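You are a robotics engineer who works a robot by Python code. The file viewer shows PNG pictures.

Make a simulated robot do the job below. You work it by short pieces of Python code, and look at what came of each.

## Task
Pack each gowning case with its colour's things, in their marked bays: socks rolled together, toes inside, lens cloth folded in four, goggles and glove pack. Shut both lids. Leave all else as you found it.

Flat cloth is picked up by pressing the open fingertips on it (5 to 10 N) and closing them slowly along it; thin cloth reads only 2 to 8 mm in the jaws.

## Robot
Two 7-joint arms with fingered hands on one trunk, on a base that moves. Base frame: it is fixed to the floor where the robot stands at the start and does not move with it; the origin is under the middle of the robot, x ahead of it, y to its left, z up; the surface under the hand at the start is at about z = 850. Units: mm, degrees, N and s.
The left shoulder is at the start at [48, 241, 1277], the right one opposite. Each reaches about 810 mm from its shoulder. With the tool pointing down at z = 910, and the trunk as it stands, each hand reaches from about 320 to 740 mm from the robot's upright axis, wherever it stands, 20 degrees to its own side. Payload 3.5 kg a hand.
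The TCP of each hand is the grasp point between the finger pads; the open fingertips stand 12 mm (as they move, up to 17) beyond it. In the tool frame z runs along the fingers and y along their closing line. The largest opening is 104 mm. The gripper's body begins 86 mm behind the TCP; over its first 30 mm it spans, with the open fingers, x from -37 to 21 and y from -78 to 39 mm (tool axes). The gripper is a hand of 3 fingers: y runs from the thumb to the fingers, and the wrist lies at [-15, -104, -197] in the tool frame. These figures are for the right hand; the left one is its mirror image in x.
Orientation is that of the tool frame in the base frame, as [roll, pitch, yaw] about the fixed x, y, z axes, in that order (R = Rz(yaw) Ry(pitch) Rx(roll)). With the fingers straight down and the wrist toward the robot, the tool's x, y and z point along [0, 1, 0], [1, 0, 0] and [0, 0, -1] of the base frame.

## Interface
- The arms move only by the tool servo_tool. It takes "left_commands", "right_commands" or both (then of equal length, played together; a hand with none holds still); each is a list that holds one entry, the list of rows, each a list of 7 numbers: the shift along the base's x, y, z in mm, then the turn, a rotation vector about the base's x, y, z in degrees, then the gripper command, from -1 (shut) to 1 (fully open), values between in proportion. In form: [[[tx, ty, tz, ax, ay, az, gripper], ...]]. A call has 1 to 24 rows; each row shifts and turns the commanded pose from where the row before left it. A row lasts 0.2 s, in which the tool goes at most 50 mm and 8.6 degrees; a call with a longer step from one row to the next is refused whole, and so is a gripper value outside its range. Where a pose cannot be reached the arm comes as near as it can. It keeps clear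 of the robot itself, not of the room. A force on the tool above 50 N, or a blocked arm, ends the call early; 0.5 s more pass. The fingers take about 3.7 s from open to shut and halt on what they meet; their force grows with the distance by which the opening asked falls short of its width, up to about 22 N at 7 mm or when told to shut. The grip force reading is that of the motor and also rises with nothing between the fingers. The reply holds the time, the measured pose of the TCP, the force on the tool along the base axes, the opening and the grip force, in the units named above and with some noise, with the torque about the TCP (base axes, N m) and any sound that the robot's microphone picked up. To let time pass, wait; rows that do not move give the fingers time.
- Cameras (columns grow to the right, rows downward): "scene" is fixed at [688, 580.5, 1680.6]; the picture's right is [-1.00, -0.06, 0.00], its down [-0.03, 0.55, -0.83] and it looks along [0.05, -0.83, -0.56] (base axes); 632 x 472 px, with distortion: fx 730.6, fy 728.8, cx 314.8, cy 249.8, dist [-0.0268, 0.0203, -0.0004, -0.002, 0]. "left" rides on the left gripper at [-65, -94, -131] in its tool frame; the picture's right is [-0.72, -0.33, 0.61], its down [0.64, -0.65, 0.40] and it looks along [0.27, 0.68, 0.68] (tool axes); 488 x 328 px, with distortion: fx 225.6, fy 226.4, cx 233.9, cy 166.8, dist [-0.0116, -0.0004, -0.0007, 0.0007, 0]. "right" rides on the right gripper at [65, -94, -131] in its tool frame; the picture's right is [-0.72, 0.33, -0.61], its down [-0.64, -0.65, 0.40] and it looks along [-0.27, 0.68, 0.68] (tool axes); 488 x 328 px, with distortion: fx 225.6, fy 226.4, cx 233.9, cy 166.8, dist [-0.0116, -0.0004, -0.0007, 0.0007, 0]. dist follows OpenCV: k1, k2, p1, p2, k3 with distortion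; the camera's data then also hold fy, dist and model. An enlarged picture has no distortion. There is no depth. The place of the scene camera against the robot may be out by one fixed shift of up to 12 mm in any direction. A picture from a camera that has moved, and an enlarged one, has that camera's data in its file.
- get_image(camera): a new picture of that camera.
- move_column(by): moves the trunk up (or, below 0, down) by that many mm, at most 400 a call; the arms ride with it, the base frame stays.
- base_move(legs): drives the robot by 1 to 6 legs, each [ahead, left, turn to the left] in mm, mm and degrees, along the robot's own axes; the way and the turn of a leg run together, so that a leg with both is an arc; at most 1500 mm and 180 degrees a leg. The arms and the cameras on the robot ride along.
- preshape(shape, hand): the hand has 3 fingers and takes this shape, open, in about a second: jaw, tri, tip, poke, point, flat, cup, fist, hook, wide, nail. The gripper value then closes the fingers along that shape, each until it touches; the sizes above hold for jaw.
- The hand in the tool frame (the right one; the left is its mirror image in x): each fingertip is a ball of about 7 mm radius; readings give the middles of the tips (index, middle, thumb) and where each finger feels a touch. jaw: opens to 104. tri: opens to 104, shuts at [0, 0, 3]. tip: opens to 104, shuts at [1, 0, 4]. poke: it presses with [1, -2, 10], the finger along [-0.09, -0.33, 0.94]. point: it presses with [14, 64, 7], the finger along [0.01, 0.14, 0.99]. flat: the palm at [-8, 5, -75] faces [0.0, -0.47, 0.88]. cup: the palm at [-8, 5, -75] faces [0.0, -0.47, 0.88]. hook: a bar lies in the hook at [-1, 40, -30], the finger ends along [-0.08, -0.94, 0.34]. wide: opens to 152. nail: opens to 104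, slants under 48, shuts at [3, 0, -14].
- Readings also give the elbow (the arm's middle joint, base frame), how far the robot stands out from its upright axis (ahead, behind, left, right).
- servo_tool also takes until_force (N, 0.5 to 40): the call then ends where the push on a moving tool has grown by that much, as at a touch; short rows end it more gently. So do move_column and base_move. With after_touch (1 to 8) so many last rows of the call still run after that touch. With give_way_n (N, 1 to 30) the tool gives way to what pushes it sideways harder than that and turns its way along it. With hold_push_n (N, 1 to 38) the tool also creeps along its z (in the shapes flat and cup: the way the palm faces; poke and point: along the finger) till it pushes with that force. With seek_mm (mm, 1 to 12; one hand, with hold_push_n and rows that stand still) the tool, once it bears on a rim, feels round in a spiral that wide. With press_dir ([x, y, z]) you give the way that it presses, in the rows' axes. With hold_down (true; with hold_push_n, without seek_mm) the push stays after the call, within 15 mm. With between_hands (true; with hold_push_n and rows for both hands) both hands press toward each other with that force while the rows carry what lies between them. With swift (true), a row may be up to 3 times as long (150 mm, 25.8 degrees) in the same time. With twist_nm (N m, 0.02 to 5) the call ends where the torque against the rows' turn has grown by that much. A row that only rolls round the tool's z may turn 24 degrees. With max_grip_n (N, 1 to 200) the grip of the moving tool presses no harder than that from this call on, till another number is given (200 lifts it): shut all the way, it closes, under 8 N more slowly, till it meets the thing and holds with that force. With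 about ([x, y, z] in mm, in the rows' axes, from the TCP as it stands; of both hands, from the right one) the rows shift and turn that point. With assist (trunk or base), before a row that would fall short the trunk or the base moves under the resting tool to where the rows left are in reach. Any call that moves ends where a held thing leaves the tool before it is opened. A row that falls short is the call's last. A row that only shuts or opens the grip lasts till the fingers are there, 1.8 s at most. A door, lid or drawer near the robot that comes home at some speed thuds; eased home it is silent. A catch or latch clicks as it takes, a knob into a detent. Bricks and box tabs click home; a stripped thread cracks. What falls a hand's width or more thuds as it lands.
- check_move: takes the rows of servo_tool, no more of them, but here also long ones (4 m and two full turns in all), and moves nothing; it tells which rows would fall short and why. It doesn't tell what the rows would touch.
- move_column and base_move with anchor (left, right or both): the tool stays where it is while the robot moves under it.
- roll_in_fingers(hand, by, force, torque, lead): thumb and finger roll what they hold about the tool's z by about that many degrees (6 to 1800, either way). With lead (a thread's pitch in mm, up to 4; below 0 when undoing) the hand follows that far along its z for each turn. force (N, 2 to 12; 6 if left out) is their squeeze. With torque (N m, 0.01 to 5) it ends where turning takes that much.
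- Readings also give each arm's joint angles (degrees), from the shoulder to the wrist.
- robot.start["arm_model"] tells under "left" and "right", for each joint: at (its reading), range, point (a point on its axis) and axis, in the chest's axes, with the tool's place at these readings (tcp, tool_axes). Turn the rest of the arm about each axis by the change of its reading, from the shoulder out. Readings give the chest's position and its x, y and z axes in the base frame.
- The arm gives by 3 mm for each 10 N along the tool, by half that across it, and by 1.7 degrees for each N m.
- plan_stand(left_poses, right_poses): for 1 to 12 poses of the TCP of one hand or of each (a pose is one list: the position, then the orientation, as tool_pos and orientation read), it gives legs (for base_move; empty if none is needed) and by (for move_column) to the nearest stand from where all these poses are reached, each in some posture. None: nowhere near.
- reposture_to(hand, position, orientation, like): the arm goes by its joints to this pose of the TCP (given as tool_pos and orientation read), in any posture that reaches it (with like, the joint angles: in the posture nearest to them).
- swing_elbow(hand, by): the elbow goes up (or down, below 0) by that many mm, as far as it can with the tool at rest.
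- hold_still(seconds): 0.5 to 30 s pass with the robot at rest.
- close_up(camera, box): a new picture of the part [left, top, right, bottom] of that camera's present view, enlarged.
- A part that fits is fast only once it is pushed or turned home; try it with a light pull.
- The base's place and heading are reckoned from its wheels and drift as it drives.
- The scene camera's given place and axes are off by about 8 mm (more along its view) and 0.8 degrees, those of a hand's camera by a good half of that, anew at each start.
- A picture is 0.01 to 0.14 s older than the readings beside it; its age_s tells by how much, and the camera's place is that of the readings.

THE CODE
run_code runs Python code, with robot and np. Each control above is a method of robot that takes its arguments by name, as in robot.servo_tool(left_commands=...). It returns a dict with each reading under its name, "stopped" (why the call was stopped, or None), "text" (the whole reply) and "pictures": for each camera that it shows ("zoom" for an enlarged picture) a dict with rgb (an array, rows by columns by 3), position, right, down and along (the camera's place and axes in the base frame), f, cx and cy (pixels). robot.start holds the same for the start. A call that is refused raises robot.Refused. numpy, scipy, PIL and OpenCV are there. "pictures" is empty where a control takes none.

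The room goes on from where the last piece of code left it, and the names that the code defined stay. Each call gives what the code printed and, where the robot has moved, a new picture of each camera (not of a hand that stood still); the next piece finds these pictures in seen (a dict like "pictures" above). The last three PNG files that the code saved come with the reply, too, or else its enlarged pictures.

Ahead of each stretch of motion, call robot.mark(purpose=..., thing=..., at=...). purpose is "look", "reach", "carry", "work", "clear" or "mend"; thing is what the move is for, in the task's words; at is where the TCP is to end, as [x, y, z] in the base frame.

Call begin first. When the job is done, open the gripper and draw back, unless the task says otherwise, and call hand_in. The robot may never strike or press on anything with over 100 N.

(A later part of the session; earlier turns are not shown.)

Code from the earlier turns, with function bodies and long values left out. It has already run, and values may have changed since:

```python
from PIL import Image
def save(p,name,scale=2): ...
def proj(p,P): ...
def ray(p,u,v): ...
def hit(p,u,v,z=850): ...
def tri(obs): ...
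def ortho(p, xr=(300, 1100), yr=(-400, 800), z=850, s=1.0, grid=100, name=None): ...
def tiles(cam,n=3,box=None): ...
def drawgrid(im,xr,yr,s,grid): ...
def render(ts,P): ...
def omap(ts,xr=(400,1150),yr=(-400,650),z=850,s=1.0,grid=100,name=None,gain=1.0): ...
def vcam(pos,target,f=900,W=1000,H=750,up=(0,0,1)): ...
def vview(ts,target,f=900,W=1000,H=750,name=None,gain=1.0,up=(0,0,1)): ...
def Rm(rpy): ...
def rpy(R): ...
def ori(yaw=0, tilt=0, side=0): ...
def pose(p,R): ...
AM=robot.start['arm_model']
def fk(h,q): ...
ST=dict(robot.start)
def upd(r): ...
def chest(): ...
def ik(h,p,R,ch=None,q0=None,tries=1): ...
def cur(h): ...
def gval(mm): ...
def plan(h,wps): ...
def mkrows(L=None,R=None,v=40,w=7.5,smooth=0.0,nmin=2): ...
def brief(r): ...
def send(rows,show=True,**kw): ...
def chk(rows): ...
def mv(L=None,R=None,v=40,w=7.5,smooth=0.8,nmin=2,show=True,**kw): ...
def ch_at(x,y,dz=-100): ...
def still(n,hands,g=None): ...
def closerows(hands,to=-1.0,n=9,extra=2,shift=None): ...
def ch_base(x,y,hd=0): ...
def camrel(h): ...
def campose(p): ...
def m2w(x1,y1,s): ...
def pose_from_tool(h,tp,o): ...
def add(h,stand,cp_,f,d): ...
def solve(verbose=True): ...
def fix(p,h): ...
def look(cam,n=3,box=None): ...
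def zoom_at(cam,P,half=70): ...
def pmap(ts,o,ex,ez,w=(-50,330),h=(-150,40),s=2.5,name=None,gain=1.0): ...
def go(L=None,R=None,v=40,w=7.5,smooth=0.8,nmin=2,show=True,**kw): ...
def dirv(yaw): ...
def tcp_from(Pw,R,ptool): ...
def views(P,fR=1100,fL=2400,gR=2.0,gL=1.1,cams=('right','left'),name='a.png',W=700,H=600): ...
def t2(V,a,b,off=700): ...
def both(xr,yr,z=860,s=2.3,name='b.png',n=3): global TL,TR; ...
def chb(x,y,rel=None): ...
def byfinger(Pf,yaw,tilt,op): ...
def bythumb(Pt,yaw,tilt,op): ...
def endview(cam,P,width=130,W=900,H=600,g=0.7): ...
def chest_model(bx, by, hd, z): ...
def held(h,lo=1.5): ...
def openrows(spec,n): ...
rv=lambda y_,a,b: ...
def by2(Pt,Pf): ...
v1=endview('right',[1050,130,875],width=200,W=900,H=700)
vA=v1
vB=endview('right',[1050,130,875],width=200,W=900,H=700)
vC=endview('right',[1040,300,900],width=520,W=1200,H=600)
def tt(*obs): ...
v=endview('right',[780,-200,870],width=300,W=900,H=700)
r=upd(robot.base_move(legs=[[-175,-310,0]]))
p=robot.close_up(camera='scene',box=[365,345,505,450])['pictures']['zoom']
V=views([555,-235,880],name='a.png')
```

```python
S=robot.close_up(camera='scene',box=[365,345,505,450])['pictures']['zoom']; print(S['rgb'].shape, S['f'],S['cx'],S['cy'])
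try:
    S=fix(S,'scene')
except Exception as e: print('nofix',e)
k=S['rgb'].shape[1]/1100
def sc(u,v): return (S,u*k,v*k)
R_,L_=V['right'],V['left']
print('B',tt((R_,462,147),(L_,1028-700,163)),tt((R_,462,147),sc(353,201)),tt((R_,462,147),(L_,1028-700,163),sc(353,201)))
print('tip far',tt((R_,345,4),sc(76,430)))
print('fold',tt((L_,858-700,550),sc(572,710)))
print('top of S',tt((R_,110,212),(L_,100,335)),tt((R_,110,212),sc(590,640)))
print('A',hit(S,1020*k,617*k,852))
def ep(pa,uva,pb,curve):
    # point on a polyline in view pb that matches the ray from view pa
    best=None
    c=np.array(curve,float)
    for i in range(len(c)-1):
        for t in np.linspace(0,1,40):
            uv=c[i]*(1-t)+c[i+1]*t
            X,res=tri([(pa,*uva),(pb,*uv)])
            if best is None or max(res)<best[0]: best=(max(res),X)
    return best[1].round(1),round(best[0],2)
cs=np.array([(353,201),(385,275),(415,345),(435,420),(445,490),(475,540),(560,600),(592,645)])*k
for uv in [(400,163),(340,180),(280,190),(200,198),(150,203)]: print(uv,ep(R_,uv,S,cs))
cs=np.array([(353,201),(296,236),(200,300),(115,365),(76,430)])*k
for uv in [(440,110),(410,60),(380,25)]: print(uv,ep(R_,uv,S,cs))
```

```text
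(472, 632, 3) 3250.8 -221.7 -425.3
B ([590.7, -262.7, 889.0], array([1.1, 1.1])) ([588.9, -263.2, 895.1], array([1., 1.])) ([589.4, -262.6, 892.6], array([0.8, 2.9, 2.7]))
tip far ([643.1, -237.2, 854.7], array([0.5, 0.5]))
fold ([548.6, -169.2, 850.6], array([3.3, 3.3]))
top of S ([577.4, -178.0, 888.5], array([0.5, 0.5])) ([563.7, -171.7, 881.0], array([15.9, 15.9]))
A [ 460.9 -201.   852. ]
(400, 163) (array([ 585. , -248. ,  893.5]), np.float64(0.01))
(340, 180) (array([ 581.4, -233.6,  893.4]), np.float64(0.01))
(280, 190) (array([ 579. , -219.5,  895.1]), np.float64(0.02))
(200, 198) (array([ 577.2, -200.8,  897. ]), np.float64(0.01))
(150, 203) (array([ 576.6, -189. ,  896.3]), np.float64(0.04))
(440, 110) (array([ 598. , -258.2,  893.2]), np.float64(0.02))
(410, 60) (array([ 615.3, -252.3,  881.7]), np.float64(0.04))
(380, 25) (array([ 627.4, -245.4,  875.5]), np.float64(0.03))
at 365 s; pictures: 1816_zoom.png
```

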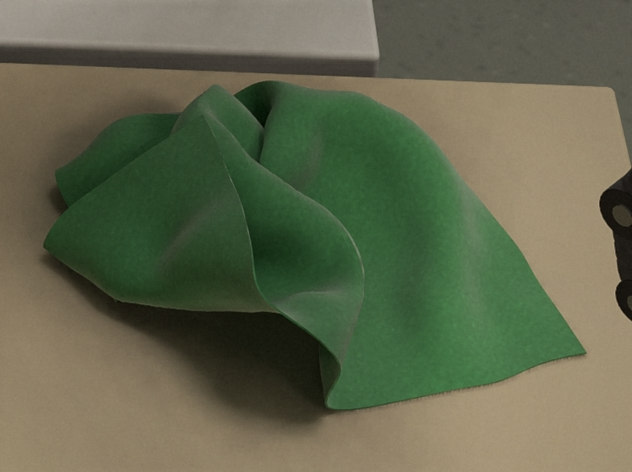

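```python
import cv2
from scipy.ndimage import gaussian_filter, map_coordinates
def sweep(vs,xr,yr,zs,step=1.0,sig=4):
    xs=np.arange(xr[1],xr[0],-step); ys=np.arange(yr[1],yr[0],-step)
    X,Y=np.meshgrid(xs,ys,indexing='ij'); sc_=[]
    gs=[np.log(gaussian_filter(v['rgb'].astype(float)[...,1],0.8)+8) for v in vs]
    for z in zs:
        P=np.stack([X,Y,np.full_like(X,z)],-1).reshape(-1,3); Is=[]
        for v,g in zip(vs,gs):
            uv=proj(v,P); I=map_coordinates(g,[uv[:,1],uv[:,0]],order=1,mode='nearest').reshape(X.shape)
            I=I-gaussian_filter(I,sig); Is.append(I/np.sqrt(gaussian_filter(I*I,sig)+1e-5))
        s=0;n=0
        for i in range(len(Is)):
            for j in range(i): s=s+gaussian_filter(Is[i]*Is[j],sig); n+=1
        sc_.append(s/n)
    sc_=np.array(sc_); return xs,ys,np.array(zs)[sc_.argmax(0)],sc_.max(0)
xs,ys,Zm,C=sweep([R_,L_,S],(530,620),(-290,-165),np.arange(850,910,1.5))
np.set_printoptions(linewidth=220)
print('     ',ys[::8].astype(int))
for i in range(0,len(xs),6): print(int(xs[i]),' ',' '.join('%4d'%z if c>0.3 else '   .' for z,c in zip(Zm[i,::8],C[i,::8])))
v1=endview('right',[575,-225,885],width=110,W=700,H=650); v2=endview('left',[575,-225,885],width=110,W=700,H=650)
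Image.fromarray(np.hstack([v1['rgb'],v2['rgb']])).save('e.png')
```

```text
[-165 -173 -181 -189 -197 -205 -213 -221 -229 -237 -245 -253 -261 -269 -277 -285]
620      .    .  856  865  853  851    .    .    .    .    .    .  905  874  886  884
614      .    .  868  851  854  884    .    .    .    .    .    .    .  877    .  884
608    851  871    .  856    .    .  850  871  869    .    .    .    .  878  875    .
602    863  871  850    .  874  871  871    .  872    .    .    .    .  878  877    .
596    850  850  854    .  875  874    .  893    .    .    .    .    .    .  878  877
590    850  851  853  883    .    .    .    .    .    .    .    .    .    .    .  877
584    853  853  853  887    .    .    .  895  895    .    .  892    .    .    .    .
578    854  874    .  898  898  898  896  895  895  895  893  892    .    .    .    .
572    872  872    .    .  898    .    .    .  895    .    .    .  877  875    .    .
566    907    .    .    .    .    .    .    .  893    .    .    .  877  875  875    .
560    908  904  905    .    .    .    .    .  892    .  853    .    .  875    .    .
554    908  905    .  875  850    .    .    .  889    .  853  896    .    .    .    .
548      .    .    .    .    .  881  875    .  869  854  853    .    .    .    .    .
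542      .    .    .    .  871  877  877  881  880    .    .    .    .    .  874    .
536      .    .    .    .    .  872  877  880  860    .    .    .    .    .    .    .
at 365 s; pictures: e.png
```

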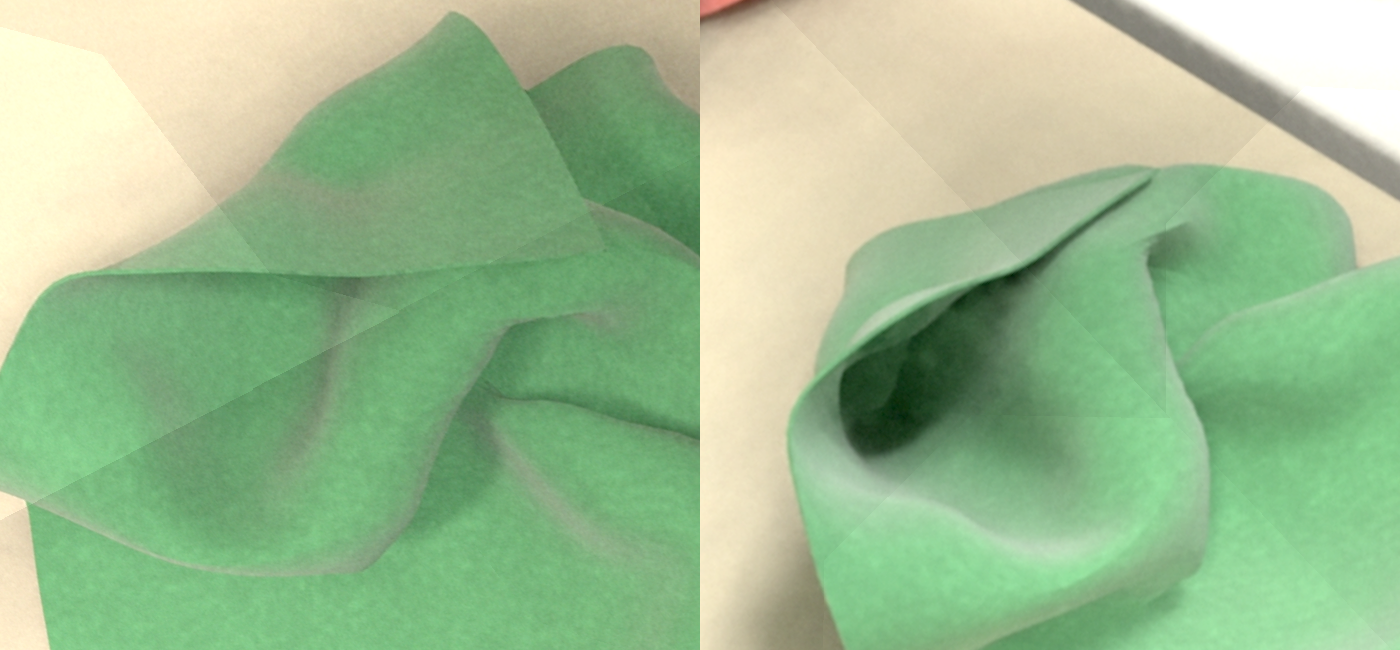

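```python
robot.mark(purpose='reach',thing='green lens cloth',at=[606,-237,903])
wp=[bythumb([535,-225,975],4,20,30),bythumb([552,-208,905],5,30,24),bythumb([570,-207,885],5,30,24),bythumb([586,-208,880],5,30,24)]
r=go(R=wp[:2],v=28,w=6)
r=go(R=wp[2:],v=9)
V=views([580,-220,888],name='a.png')
```

```text
t=366.9 stop=None
  L p=[441.6, -48.5, 1004.6] o=[-180.0, 0.0, 43.9] F=[0.5, -0.3, 0.0] open=48.4 gf=0.1 q=[57, 33, -48, 139, 53, -95, 34]
  R p=[565.9, -206.5, 916.0] o=[150.0, 0.0, 95.1] F=[-1.2, 1.9, -0.2] open=25.6 gf=0.0 q=[49, 34, -76, 124, -15, -81, 77] | right joints allow a turn about the tool's z of: [70.0, -90.0] | robot x, y, heading: [72.8, -121.3, 0.1] | chest position: [115.6, -120.0, 1207.2]
t=368.4 stop=None
  L p=[441.5, -48.4, 1004.5] o=[-180.0, 0.0, 43.9] F=[0.4, -0.5, -0.4] open=48.4 gf=0.1 q=[57, 33, -48, 139, 53, -95, 34]
  R p=[601.7, -206.8, 893.8] o=[150.0, 0.0, 95.0] F=[-2.2, 1.9, 0.3] open=25.6 gf=0.1 q=[51, 33, -76, 115, -15, -73, 79] | right joints allow a turn about the tool's z of: [60.0, -90.0] | robot x, y, heading: [72.8, -121.3, 0.1] | chest position: [115.6, -120.0, 1207.2]
at 368 s; pictures: scene, right, a.png
```

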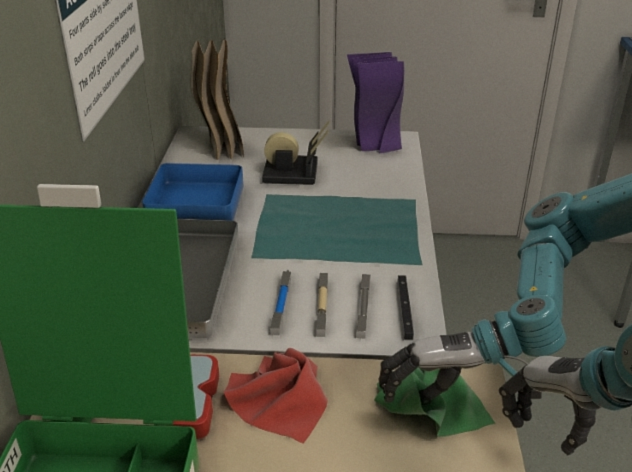

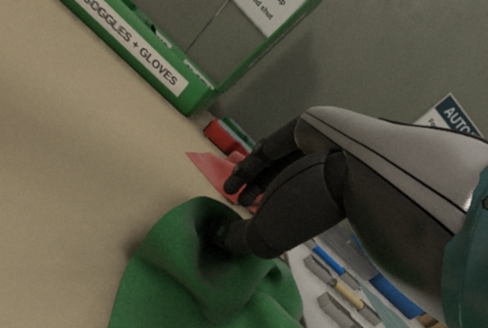

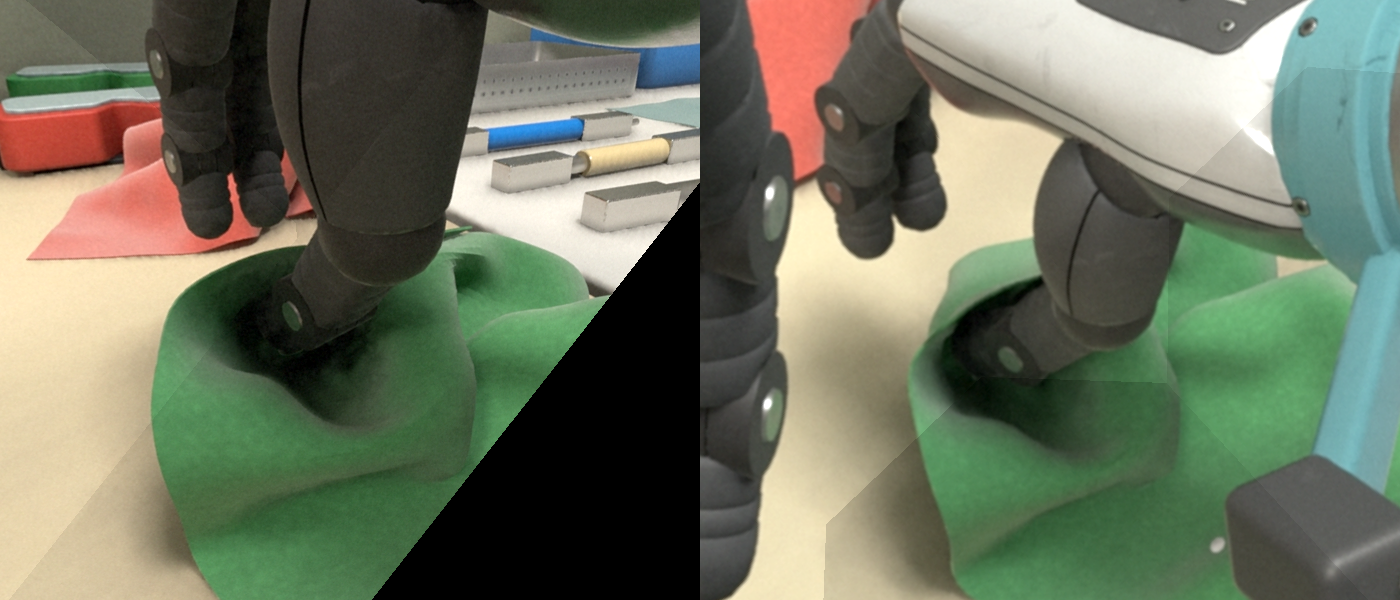

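```python
wp=[bythumb([596,-211,882],7,30,24),bythumb([600,-222,890],9,30,24),bythumb([603,-234,895],11,30,22)]
r=go(R=wp,v=6)
V=views([590,-232,892],name='a.png')
def scz(P,wmm=200,name='g.png',W=1000,g=0.8):
    p=robot.get_image(camera='scene')['pictures']['scene']; uv=proj(p,np.array([P],float))[0]
    d=np.linalg.norm(np.array(P)-p['position']); h=max(wmm/2*p['f']/d,52)
    u0=np.clip(uv[0]-h,0,632-2*h); v0=np.clip(uv[1]-h*0.747,0,472-2*h*0.747)
    S=robot.close_up(camera='scene',box=[int(u0),int(v0),int(u0+2*h),int(v0+2*h*0.747)])['pictures']['zoom']
    k=W/S['rgb'].shape[1]; S=dict(S); im=cv2.resize(S['rgb'],None,fx=k,fy=k,interpolation=cv2.INTER_CUBIC).astype(float)
    m=np.percentile(im,97); S['rgb']=(255*np.clip(im/m*0.95,0,1)**g).astype(np.uint8)
    S['f']*=k; S['cx']=(S['cx']+0.5)*k-0.5; S['cy']=(S['cy']+0.5)*k-0.5
    if 'fy' in S: S['fy']*=k
    if name: Image.fromarray(S['rgb']).save(name)
    return S
S=scz([590,-232,892])
```

```text
t=370.0 stop=None
  L p=[441.5, -48.4, 1004.5] o=[-180.0, 0.0, 43.9] F=[0.4, -0.6, -0.1] open=48.4 gf=0.1 q=[57, 33, -48, 139, 53, -95, 34]
  R p=[617.3, -231.5, 906.6] o=[150.1, 0.2, 100.7] F=[-1.9, 2.1, -0.4] open=24.0 gf=0.0 q=[53, 40, -74, 115, -8, -62, 76] | right joints allow a turn about the tool's z of: [110.0, -80.0] | robot x, y, heading: [72.8, -121.3, 0.1] | chest position: [115.6, -120.1, 1207.2]
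at 370 s; pictures: scene, right, a.png, g.png
```

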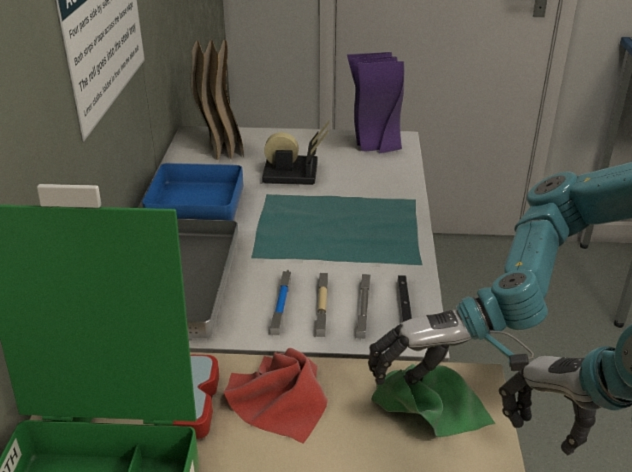

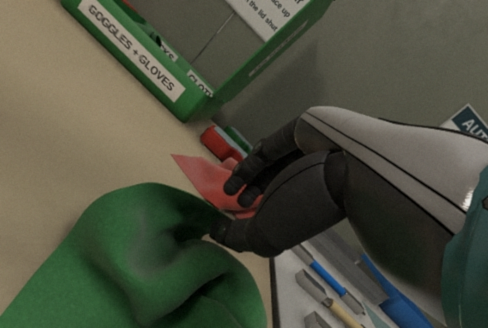

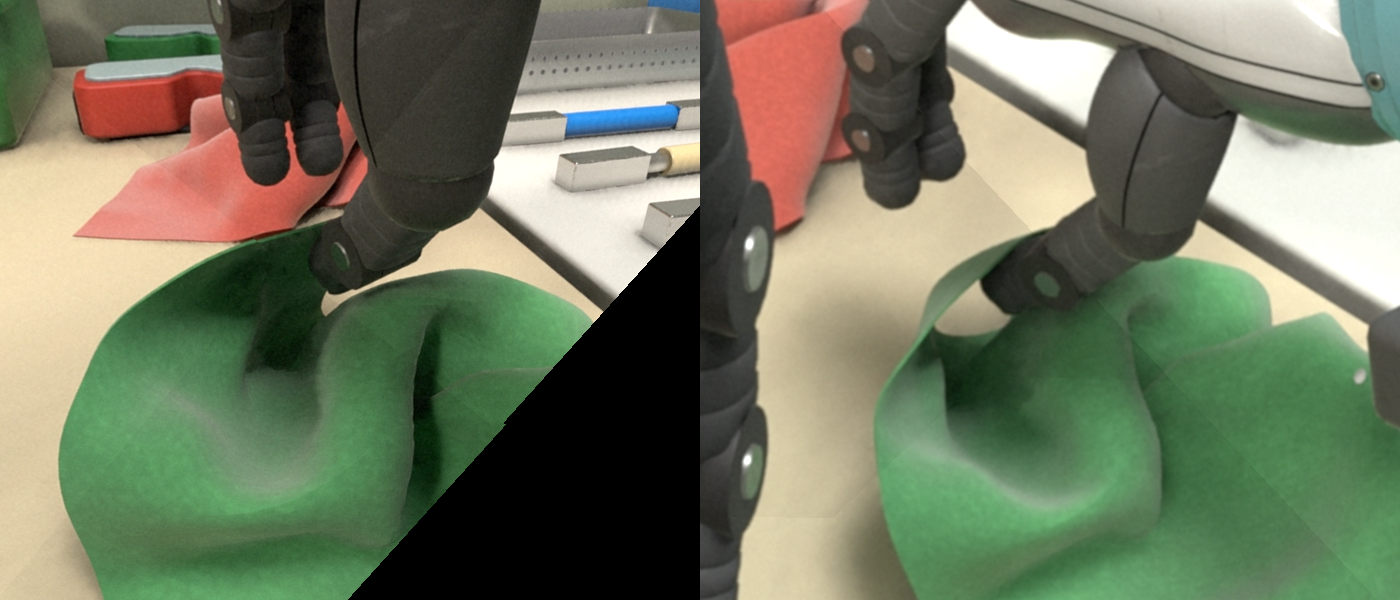

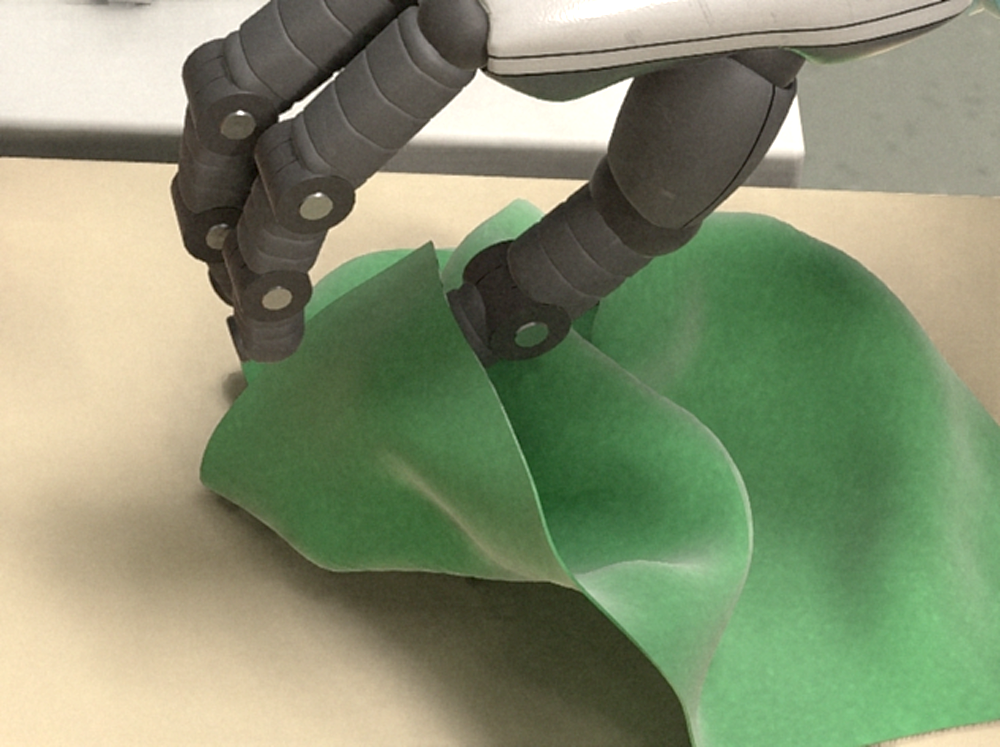

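```python
R_,L_=V['right'],V['left']
print('B',tt((S,430,241),(L_,1052-700,229)),tt((S,430,241),(R_,330,224)))
cs=[(430,241),(443,290),(485,370),(520,450),(545,540),(580,590)]
for uv in [(315,228),(280,236),(240,248),(190,270),(140,298)]: print(uv,ep(R_,uv,S,cs))
cl=[(1052-700,229),(1020-700,243),(985-700,275),(940-700,320),(905-700,365)]
for uv in [(443,290),(485,370),(520,450)]: print(uv,ep(S,uv,L_,cl))
cl=[(1052-700,229),(1000-700,243),(960-700,262),(935-700,295),(920-700,335)]
for uv in [(370,275),(310,320),(240,395),(203,470)]: print('other edge',uv,ep(S,uv,L_,cl))
p,R=cur('right'); print([(p+R.apply(t)).round(1) for t in ST['right_fingertips']])
print('thumb tip in scene',proj(S,np.array([p+R.apply(t) for t in ST['right_fingertips']])))
```

```text
B ([604.4, -248.0, 904.8], array([5.9, 5.9])) ([604.5, -236.3, 912.5], array([8.3, 8.3]))
(315, 228) (array([ 598.3, -225.7,  908.3]), np.float64(0.01))
(280, 236) (array([ 595.4, -216.7,  908.5]), np.float64(0.07))
(240, 248) (array([ 592.7, -207.1,  908.1]), np.float64(0.06))
(190, 270) (array([ 589.2, -195.6,  906. ]), np.float64(0.01))
(140, 298) (array([ 586.5, -184.5,  902.3]), np.float64(0.03))
(443, 290) (array([ 602.1, -243.2,  902.9]), np.float64(1.11))
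(485, 370) (array([ 595.2, -220.5,  905.3]), np.float64(0.02))
(520, 450) (array([ 589.3, -201.6,  903.2]), np.float64(0.07))
other edge (370, 275) (array([ 615.5, -255. ,  892.8]), np.float64(2.72))
other edge (310, 320) (array([ 626.9, -256.7,  882. ]), np.float64(0.06))
other edge (240, 395) (array([ 640.7, -245. ,  871.9]), np.float64(0.05))
other edge (203, 470) (array([ 647.5, -237.3,  858.3]), np.float64(0.03))
[array([ 633.8, -221.8,  911.4]), array([ 637.4, -238.8,  912. ]), array([ 603.1, -234. ,  894.6])]
thumb tip in scene [[286.5 333.7]
 [266.7 269.4]
 [437.5 358.6]]
at 370 s; pictures: none, as the robot has not moved
```

```python
wp=[bythumb([607,-232,888],10,30,17),bythumb([608,-232,887],10,30,6),bythumb([608,-232,887],10,30,0)]
r=go(R=wp,v=3,max_grip_n=16)
r=send(still(3,['right'],-1))
print(ST['right_fingertips'])
V=views([605,-232,892],name='a.png'); S=scz([600,-232,892])
```

```text
t=372.1 stop=None
  L p=[441.6, -48.4, 1004.5] o=[-180.0, 0.0, 43.9] F=[0.3, -0.3, 0.0] open=48.4 gf=0.0 q=[57, 33, -48, 139, 53, -95, 34]
  R p=[611.9, -231.2, 892.0] o=[150.0, -0.4, 100.2] F=[-1.9, 1.7, -0.2] open=0.0 gf=0.1 q=[51, 40, -74, 114, -11, -62, 78] | right joints allow a turn about the tool's z of: [110.0, -330.0] | robot x, y, heading: [72.8, -121.2, 0.1] | chest position: [115.6, -120.0, 1207.2]
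t=372.9 stop=None
  L p=[441.6, -48.4, 1004.5] o=[-180.0, 0.0, 43.9] F=[0.6, -0.2, -0.2] open=48.4 gf=0.1 q=[57, 33, -48, 139, 53, -95, 34]
  R p=[612.1, -231.1, 892.2] o=[150.0, -0.4, 100.2] F=[-1.8, 1.6, -0.3] open=0.0 gf=15.8 q=[51, 40, -74, 114, -11, -62, 78] | left_mean force: [0.46, -0.45, -0.05] | right_mean force: [-1.93, 1.68, -0.14] | right joints allow a turn about the tool's z of: [110.0, -330.0] | robot x, y, heading: [72.8, -121.2, 0.1] | chest position: [115.7, -120.0, 1207.2]
[[8.5, -1.0, 2.8], [-11.3, 2.7, 4.3], [-1.0, -7.3, 3.2]]
at 373 s; pictures: scene, right, a.png, g.png
```

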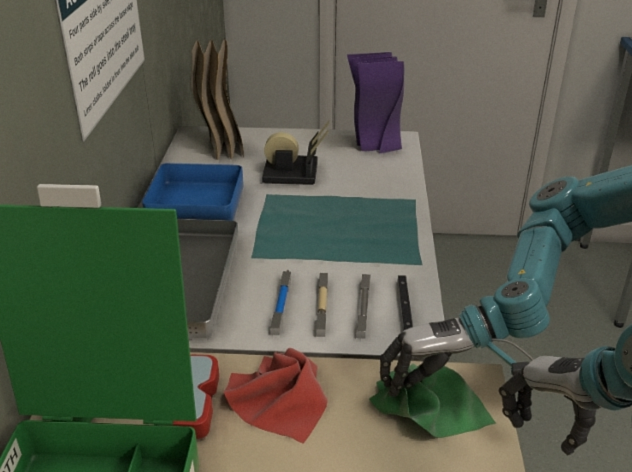

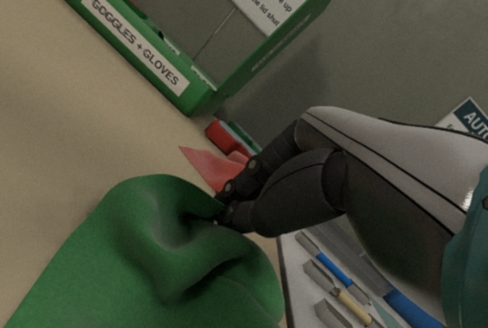

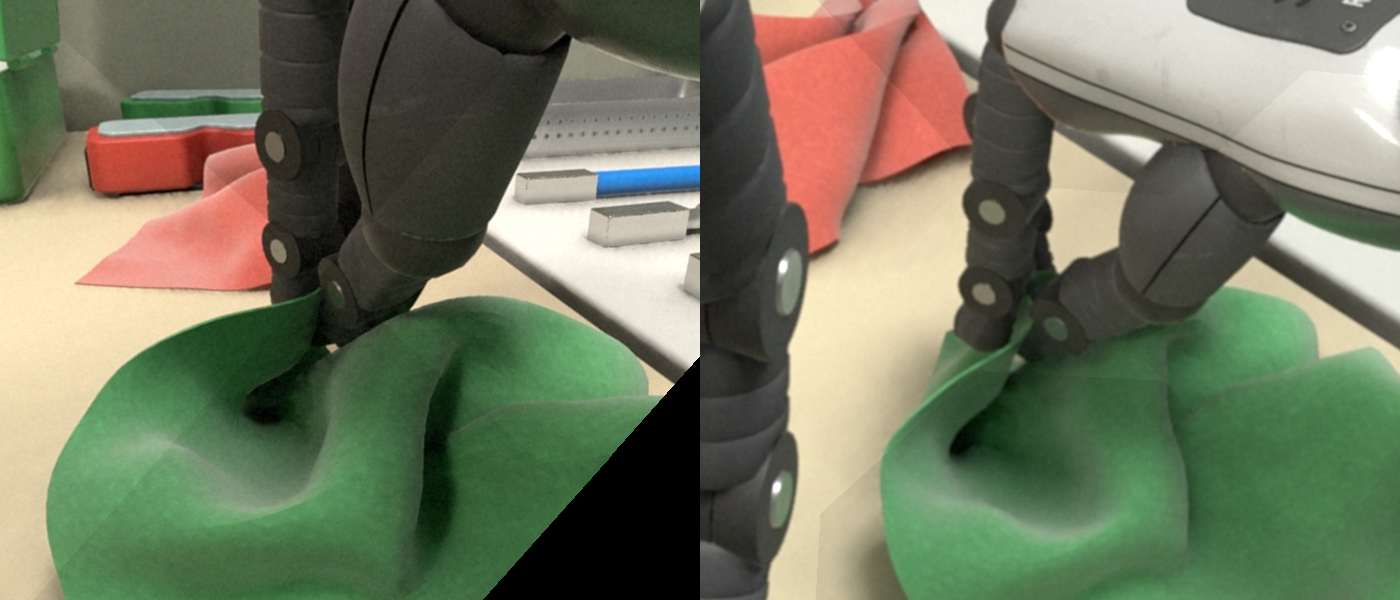

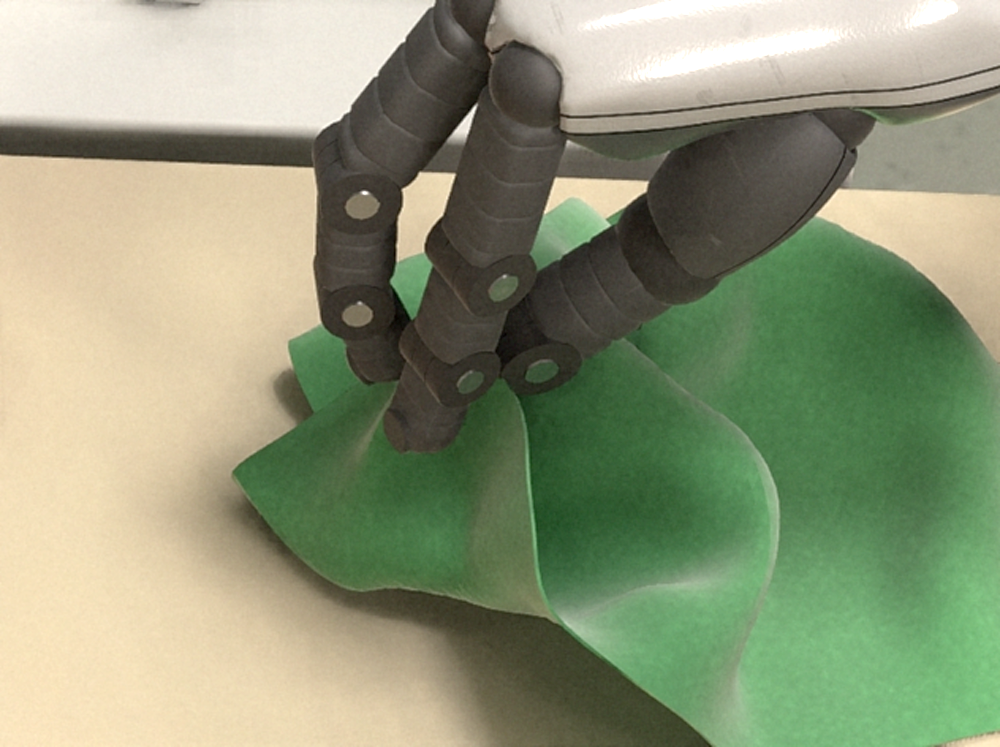

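```python
robot.mark(purpose='work',thing='green lens cloth',at=[610,-215,1110])
r=go(R=[([618,-235,935],ori(8,20),None),([618,-232,1010],ori(3,8),None),([612,-220,1110],ori(0,0),None)],v=22,w=6)
S=scz([590,-210,980],wmm=400)
v2=endview('left',[600,-215,990],width=380,W=800,H=800); Image.fromarray(v2['rgb']).save('e.png')
```

```text
t=375.9 stop=None
  L p=[441.6, -48.4, 1004.5] o=[-180.0, 0.0, 43.9] F=[-0.1, -0.7, -0.1] open=48.4 gf=0.1 q=[57, 33, -48, 139, 53, -95, 34]
  R p=[611.8, -219.6, 1110.0] o=[179.8, 0.4, 90.0] F=[-0.7, 0.8, -0.6] open=0.0 gf=15.3 q=[87, 24, -57, 103, 49, -105, 60] | right joints allow a turn about the tool's z of: [110.0, -130.0] | robot x, y, heading: [72.8, -121.2, 0.1] | chest position: [115.7, -119.9, 1207.0]
at 377 s; pictures: scene, right, g.png, e.png
```

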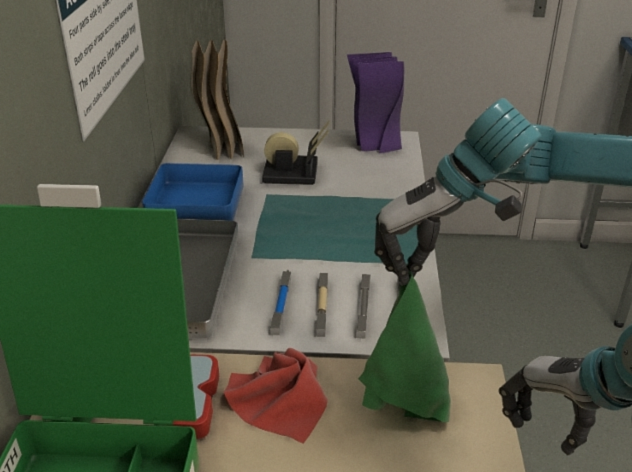

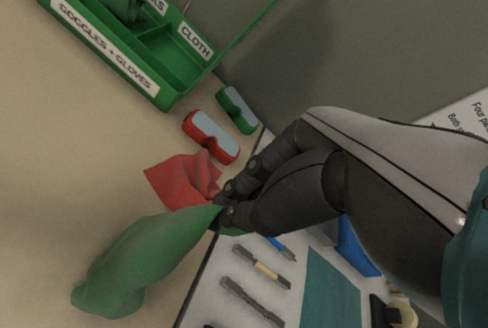

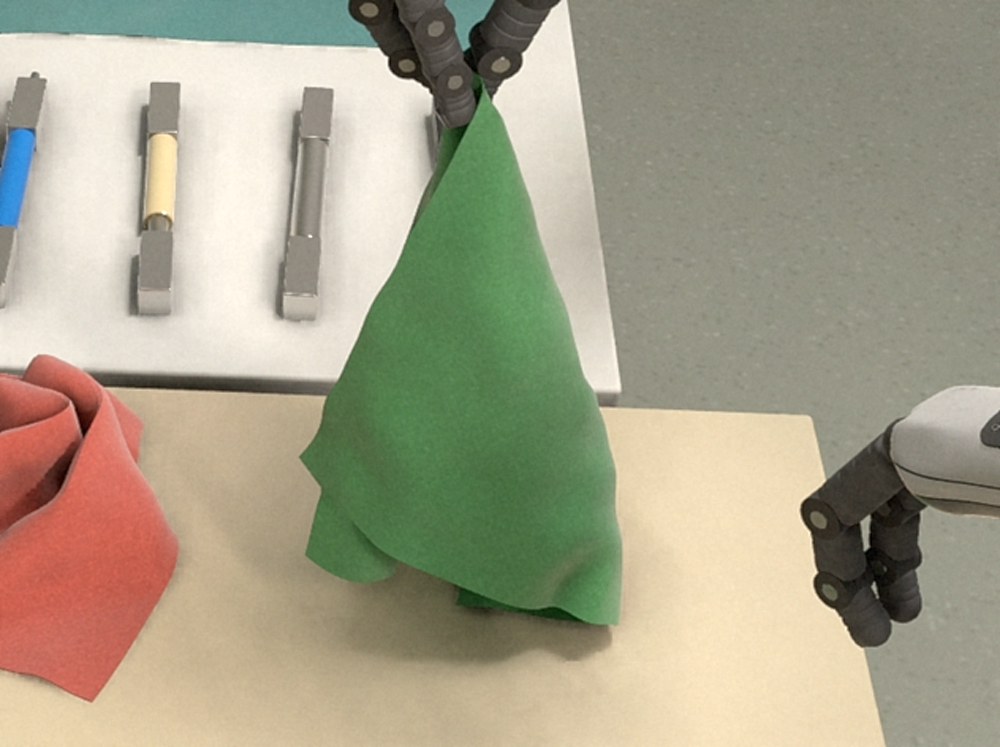

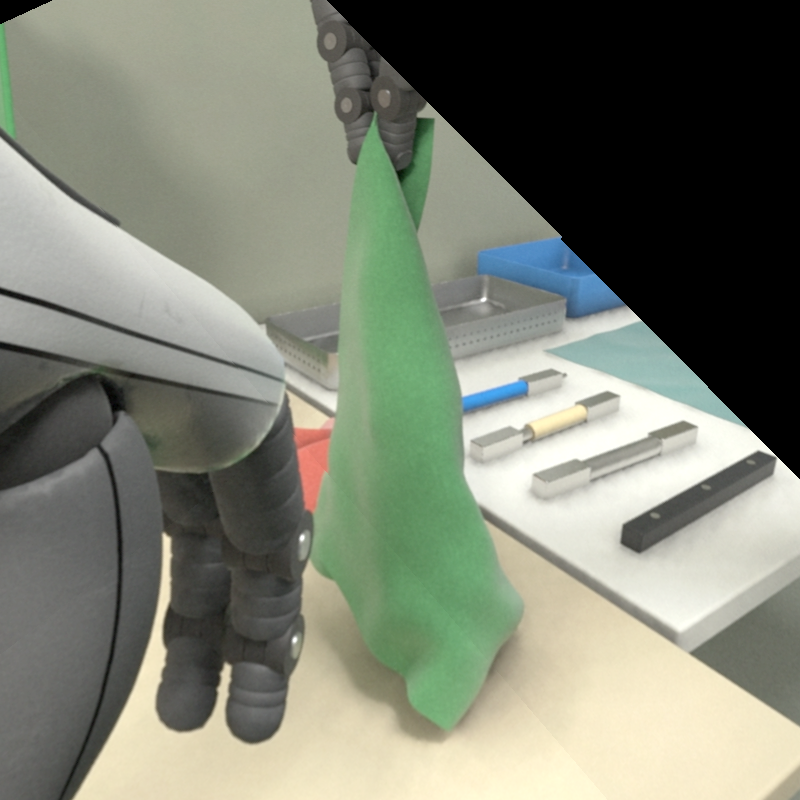

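```python
v1=endview('right',[620,-215,950],width=260,W=800,H=800); Image.fromarray(v1['rgb']).save('e.png')
print('A?',tt((S,301,457),(v2,322,478)),tt((S,301,457),(v2,313,560)))
print('fold low',tt((S,619,625),(v2,447,731)))
for z in (900,920,940,960): print(z,hit(S,301,457,z).round(0),proj(v1,np.array([hit(S,301,457,z)])).round(0),proj(v2,np.array([hit(S,301,457,z)])).round(0))
for z in (850,870,890,910): print(z,hit(S,305,555,z).round(0),proj(v1,np.array([hit(S,305,555,z)])).round(0),proj(v2,np.array([hit(S,305,555,z)])).round(0))
```

```text
A? ([665.9, -210.6, 924.1], array([4.9, 4.9])) ([660.5, -210.9, 895.0], array([26.4, 26.4]))
fold low ([531.4, -194.0, 855.7], array([2.9, 2.9]))
900 [ 666. -243.  900.] [[403. 323.]] [[375. 491.]]
920 [ 666. -222.  920.] [[354. 323.]] [[344. 471.]]
940 [ 667. -201.  940.] [[297. 323.]] [[310. 450.]]
960 [ 667. -180.  960.] [[233. 323.]] [[273. 426.]]
850 [ 662. -236.  850.] [[392. 389.]] [[369. 566.]]
870 [ 663. -216.  870.] [[350. 391.]] [[341. 550.]]
890 [ 663. -196.  890.] [[303. 393.]] [[310. 531.]]
910 [ 664. -177.  910.] [[251. 396.]] [[276. 512.]]
at 378 s; pictures: e.png
```

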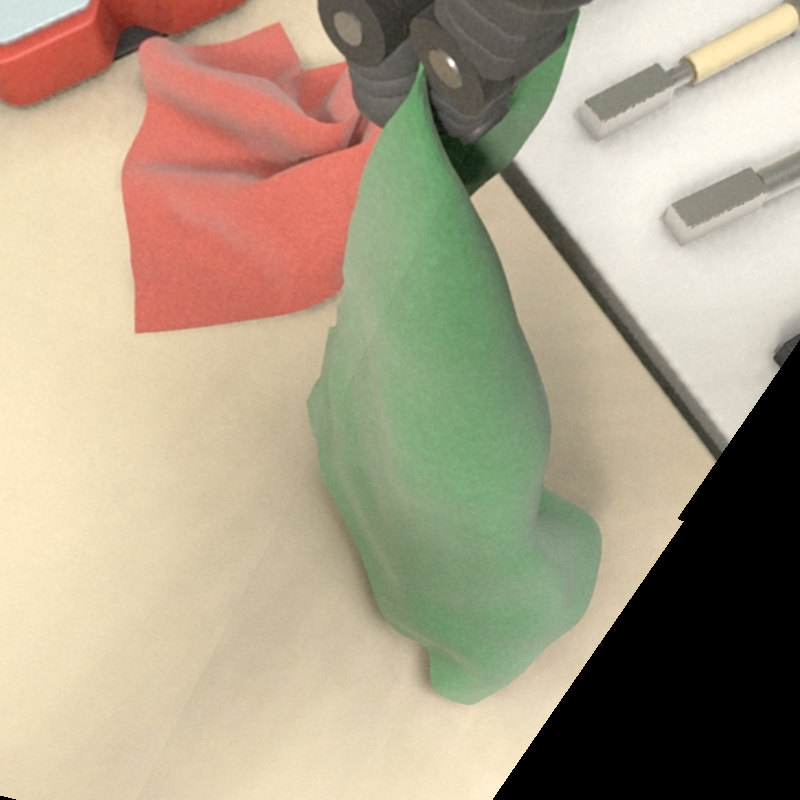

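```python
print(AM['right']['range']); print(AM['left']['range'])
for p,yaw,t in [([600,-190,1160],85,0),([600,-190,1160],85,10),([600,-190,1140],70,10),([600,-170,1150],80,15)]:
    e,q,el=ik('right',np.array(p,float),ori(yaw,t)); print('R',p,yaw,t,round(e,1),q.round(),el.round())
for p,yaw,t,s in [([595,-140,985],0,0,-60),([595,-140,985],0,0,-75),([595,-140,985],-10,0,-75),([595,-140,985],0,0,-90),([590,-60,1010],0,0,-60)]:
    e,q,el=ik('left',np.array(p,float),ori(yaw,t,s)); print('L',p,yaw,t,s,round(e,1),q.round(),el.round())
```

```text
[[-66.0, 170.0], [-23.0, 147.0], [-147.0, 147.0], [2.0, 144.0], [-164.0, 164.0], [-115.0, 115.0], [-172.0, 172.0]]
[[-66.0, 170.0], [-23.0, 147.0], [-147.0, 147.0], [2.0, 144.0], [-164.0, 164.0], [-115.0, 115.0], [-172.0, 172.0]]
R [600, -190, 1160] 85 0 0.0 [  88.   14.  -37.   74.   84. -103.  -31.] [ 431. -420. 1178.]
R [600, -190, 1160] 85 10 0.0 [ 82.  17. -31.  78.  87. -98. -32.] [ 424. -434. 1149.]
R [600, -190, 1140] 70 10 0.0 [ 78.  23. -36.  91.  81. -89. -15.] [ 410. -465. 1132.]
R [600, -170, 1150] 80 15 0.0 [ 77.  18. -31.  85.  85. -91. -26.] [ 417. -440. 1126.]
L [595, -140, 985] 0 0 -60 0.0 [ 32.  14. -28. 108.  40. -56.  59.] [283. 178. 946.]
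L [595, -140, 985] 0 0 -75 0.0 [ 25.  11. -23. 104.  54. -44.  48.] [252. 169. 929.]
L [595, -140, 985] -10 0 -75 0.0 [ 31.  12. -23.  95.  72. -49.  34.] [279. 175. 943.]
L [595, -140, 985] 0 0 -90 0.0 [ 20.   5. -17.  96.  76. -38.  28.] [228. 139. 917.]
L [590, -60, 1010] 0 0 -60 0.0 [ 30.  24. -19. 114.  53. -60.  55.] [271. 232. 957.]
at 378 s; pictures: none, as the robot has not moved
```

```python
robot.mark(purpose='reach',thing='green lens cloth',at=[595,-140,990])
r=go(R=[([608,-205,1148],ori(35,4),None),([600,-185,1162],ori(82,8),None)],L=[([510,-45,1008],ori(-24,0,-30),44),([580,-60,1012],ori(-4,0,-66),44)],v=22,w=6.5)
S=scz([590,-170,1030],wmm=400)
v1=endview('right',[595,-150,1000],width=260,W=700,H=700); v2=endview('left',[595,-140,1000],width=260,W=700,H=700)
Image.fromarray(np.hstack([v1['rgb'],v2['rgb']])).save('e.png')
```

```text
t=381.0 stop=None
  L p=[579.6, -60.1, 1011.9] o=[180.0, 65.9, 85.8] F=[-1.3, -1.7, -1.4] open=43.6 gf=0.1 q=[29, 27, -20, 111, 65, -52, 49]
  R p=[599.8, -185.2, 1161.7] o=[172.1, -0.2, 171.9] F=[-0.7, 0.4, -0.8] open=0.0 gf=16.6 q=[87, 22, -43, 79, 93, -90, -27] | left joints allow a turn about the tool's z of: [180.0, -150.0] | right joints allow a turn about the tool's z of: [190.0, -50.0] | robot x, y, heading: [72.8, -121.2, 0.1] | chest position: [115.5, -120.0, 1207.8]
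at 383 s; pictures: scene, right, left, g.png, e.png
```

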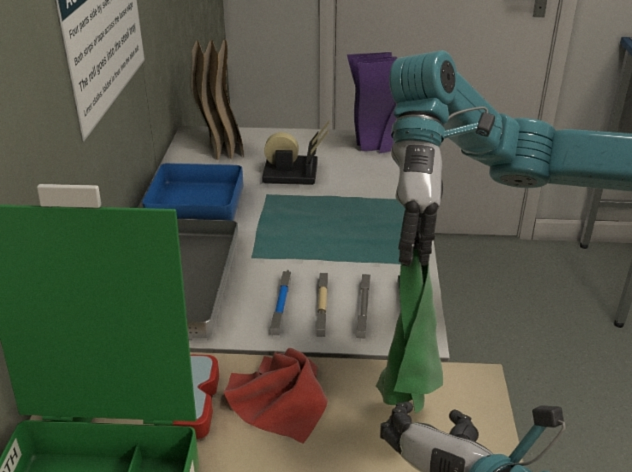

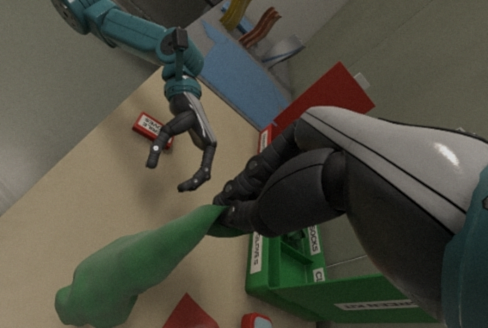

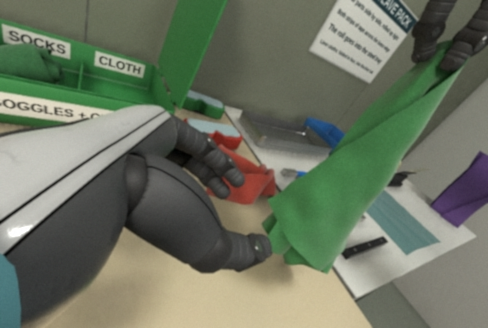

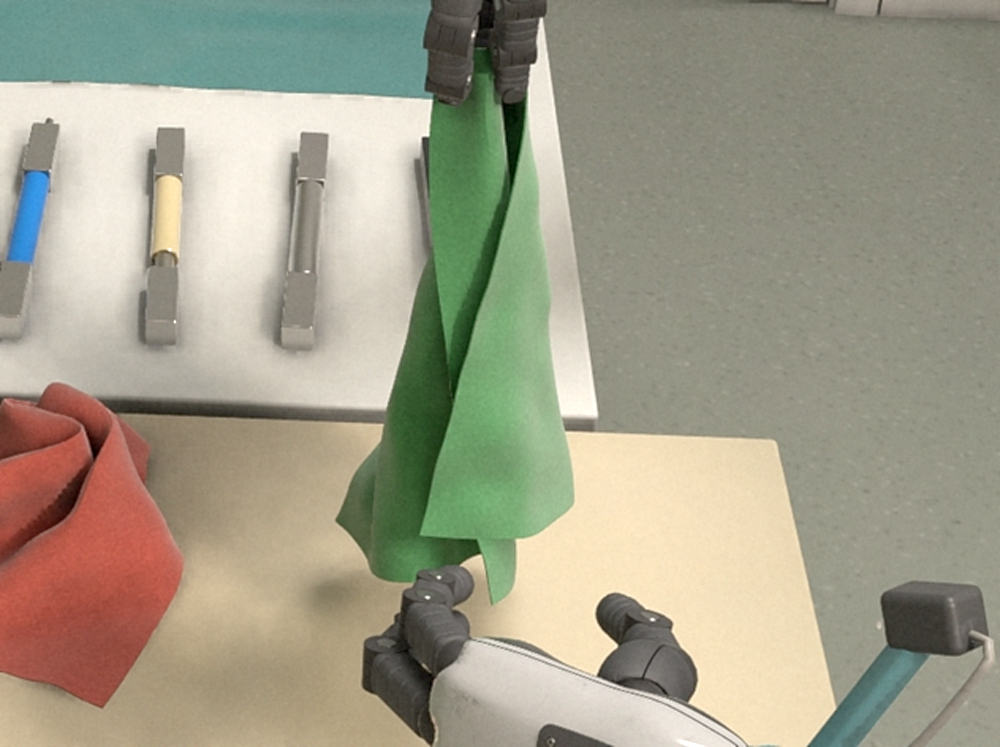

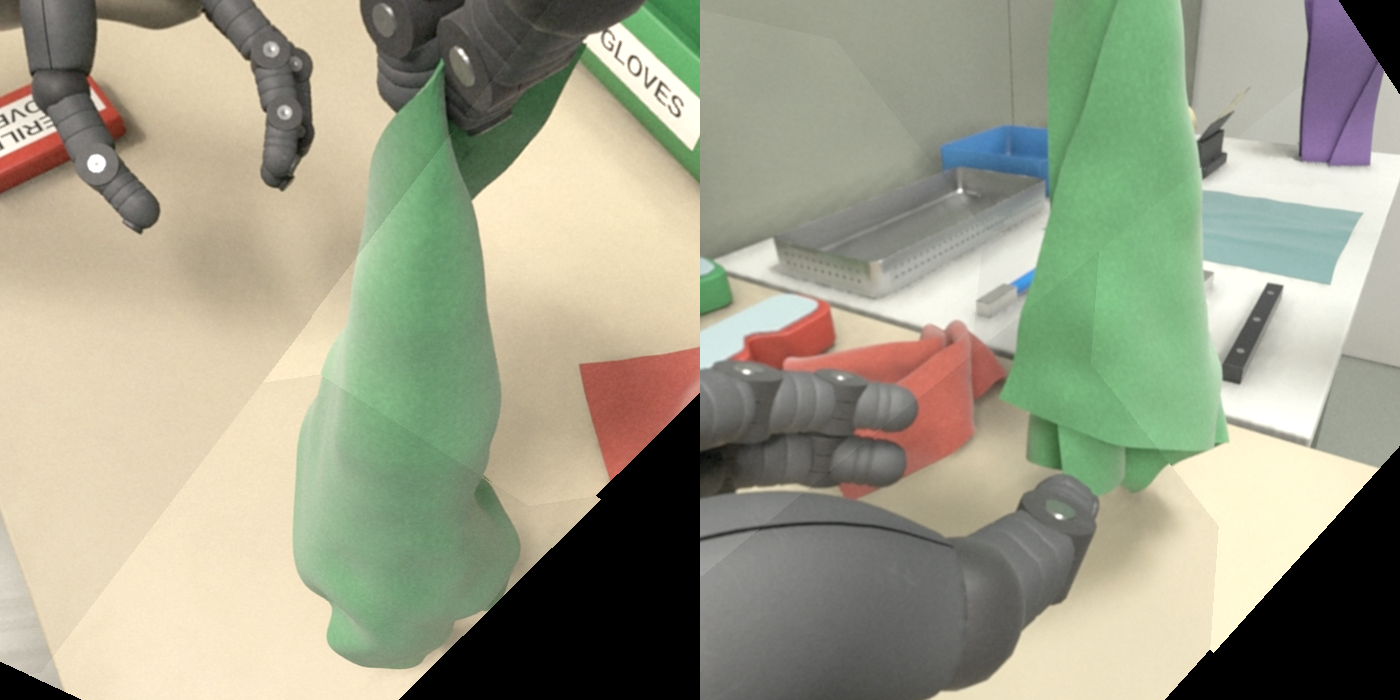

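```python
print('A',tt((S,421,535),(v2,301,400)))
ce=[(421,535),(436,440),(455,390),(475,290),(505,200),(525,120)]
for uv in [(312,365),(325,300),(345,200),(370,110)]: print('edge BA',uv,ep(v2,uv,S,ce))
cb=[(421,535),(470,539),(525,539),(550,522),(573,502)]
for uv in [(330,410),(360,421),(400,441),(450,448),(500,450)]: print('edge AC',uv,ep(v2,uv,S,cb))
print('D?',tt((S,336,518),(v2,326,458)),'C?',tt((S,492,603),(v2,435,492)))
cf=[(372,570),(385,581),(420,575)]
print(ep(v2,(328,460),S,cf),ep(v2,(360,470),S,cf))
p,R=cur('left'); print([(p+R.apply(t)).round(1) for t in ST['left_fingertips']]); print(proj(S,np.array([p+R.apply(t) for t in ST['left_fingertips']])),proj(v2,np.array([p+R.apply(t) for t in ST['left_fingertips']])))
```

```text
A ([618.3, -140.3, 969.4], array([0.1, 0.1]))
edge BA (312, 365) (array([ 616.6, -146.8,  983.3]), np.float64(0.09))
edge BA (325, 300) (array([ 614. , -153.5, 1010.2]), np.float64(0.09))
edge BA (345, 200) (array([ 606.9, -157.3, 1050.3]), np.float64(0.06))
edge BA (370, 110) (array([ 602.3, -167. , 1080.1]), np.float64(0.21))
edge AC (330, 410) (array([ 602.5, -137.3,  971.7]), np.float64(0.01))
edge AC (360, 421) (array([ 591.7, -142.2,  967.1]), np.float64(0.02))
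edge AC (400, 441) (array([ 585.4, -168. ,  941.7]), np.float64(0.01))
edge AC (450, 448) (array([ 565.5, -178.1,  938.6]), np.float64(0.02))
edge AC (500, 450) (array([ 550.4, -208.6,  921.9]), np.float64(0.0))
D? ([648.3, -214.0, 887.8], array([12.4, 12.4])) C? ([579.3, -196.5, 883.7], array([6.2, 6.2]))
(array([ 626.7, -173.4,  909.7]), np.float64(0.0)) (array([ 618.6, -192.4,  892.2]), np.float64(0.0))
[array([ 607.8,  -68.7, 1015.4]), array([ 608.9,  -61.2, 1000.1]), array([ 549.8,  -61. , 1010.9])]
[[464.3 585.8]
 [459.4 630.5]
 [625.3 617.4]] [[186.5 402. ]
 [172.8 457.8]
 [351.2 502.9]]
at 383 s; pictures: none, as the robot has not moved
```

```python
Rl=ori(-35,0,-70); zl=Rl.apply([0,0,1]); tgt=np.array([574,-155,990.])
r=go(R=[([600,-185,1162],ori(117,8),None)],L=[(tgt-62*zl,Rl,36)],v=14,w=6)
S=scz([590,-150,1000],wmm=260)
v2=endview('left',[580,-145,990],width=170,W=800,H=700)
Image.fromarray(v2['rgb']).save('e.png')
```

```text
t=388.0 stop=None
  L p=[607.5, -107.3, 1011.1] o=[-179.7, 70.2, 55.7] F=[0.6, -1.6, -0.8] open=37.5 gf=0.2 q=[52, 14, -26, 67, 97, -73, 9]
  R p=[600.1, -185.5, 1162.3] o=[171.9, 0.1, -152.9] F=[-0.1, 0.5, 0.2] open=0.0 gf=15.9 q=[98, 9, -49, 44, 107, -109, -69] | left joints allow a turn about the tool's z of: [40.0, -100.0] | right joints allow a turn about the tool's z of: [210.0, -10.0] | robot x, y, heading: [72.8, -121.2, 0.1] | chest position: [115.6, -120.0, 1207.2]
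at 389 s; pictures: scene, right, left, g.png, e.png
```

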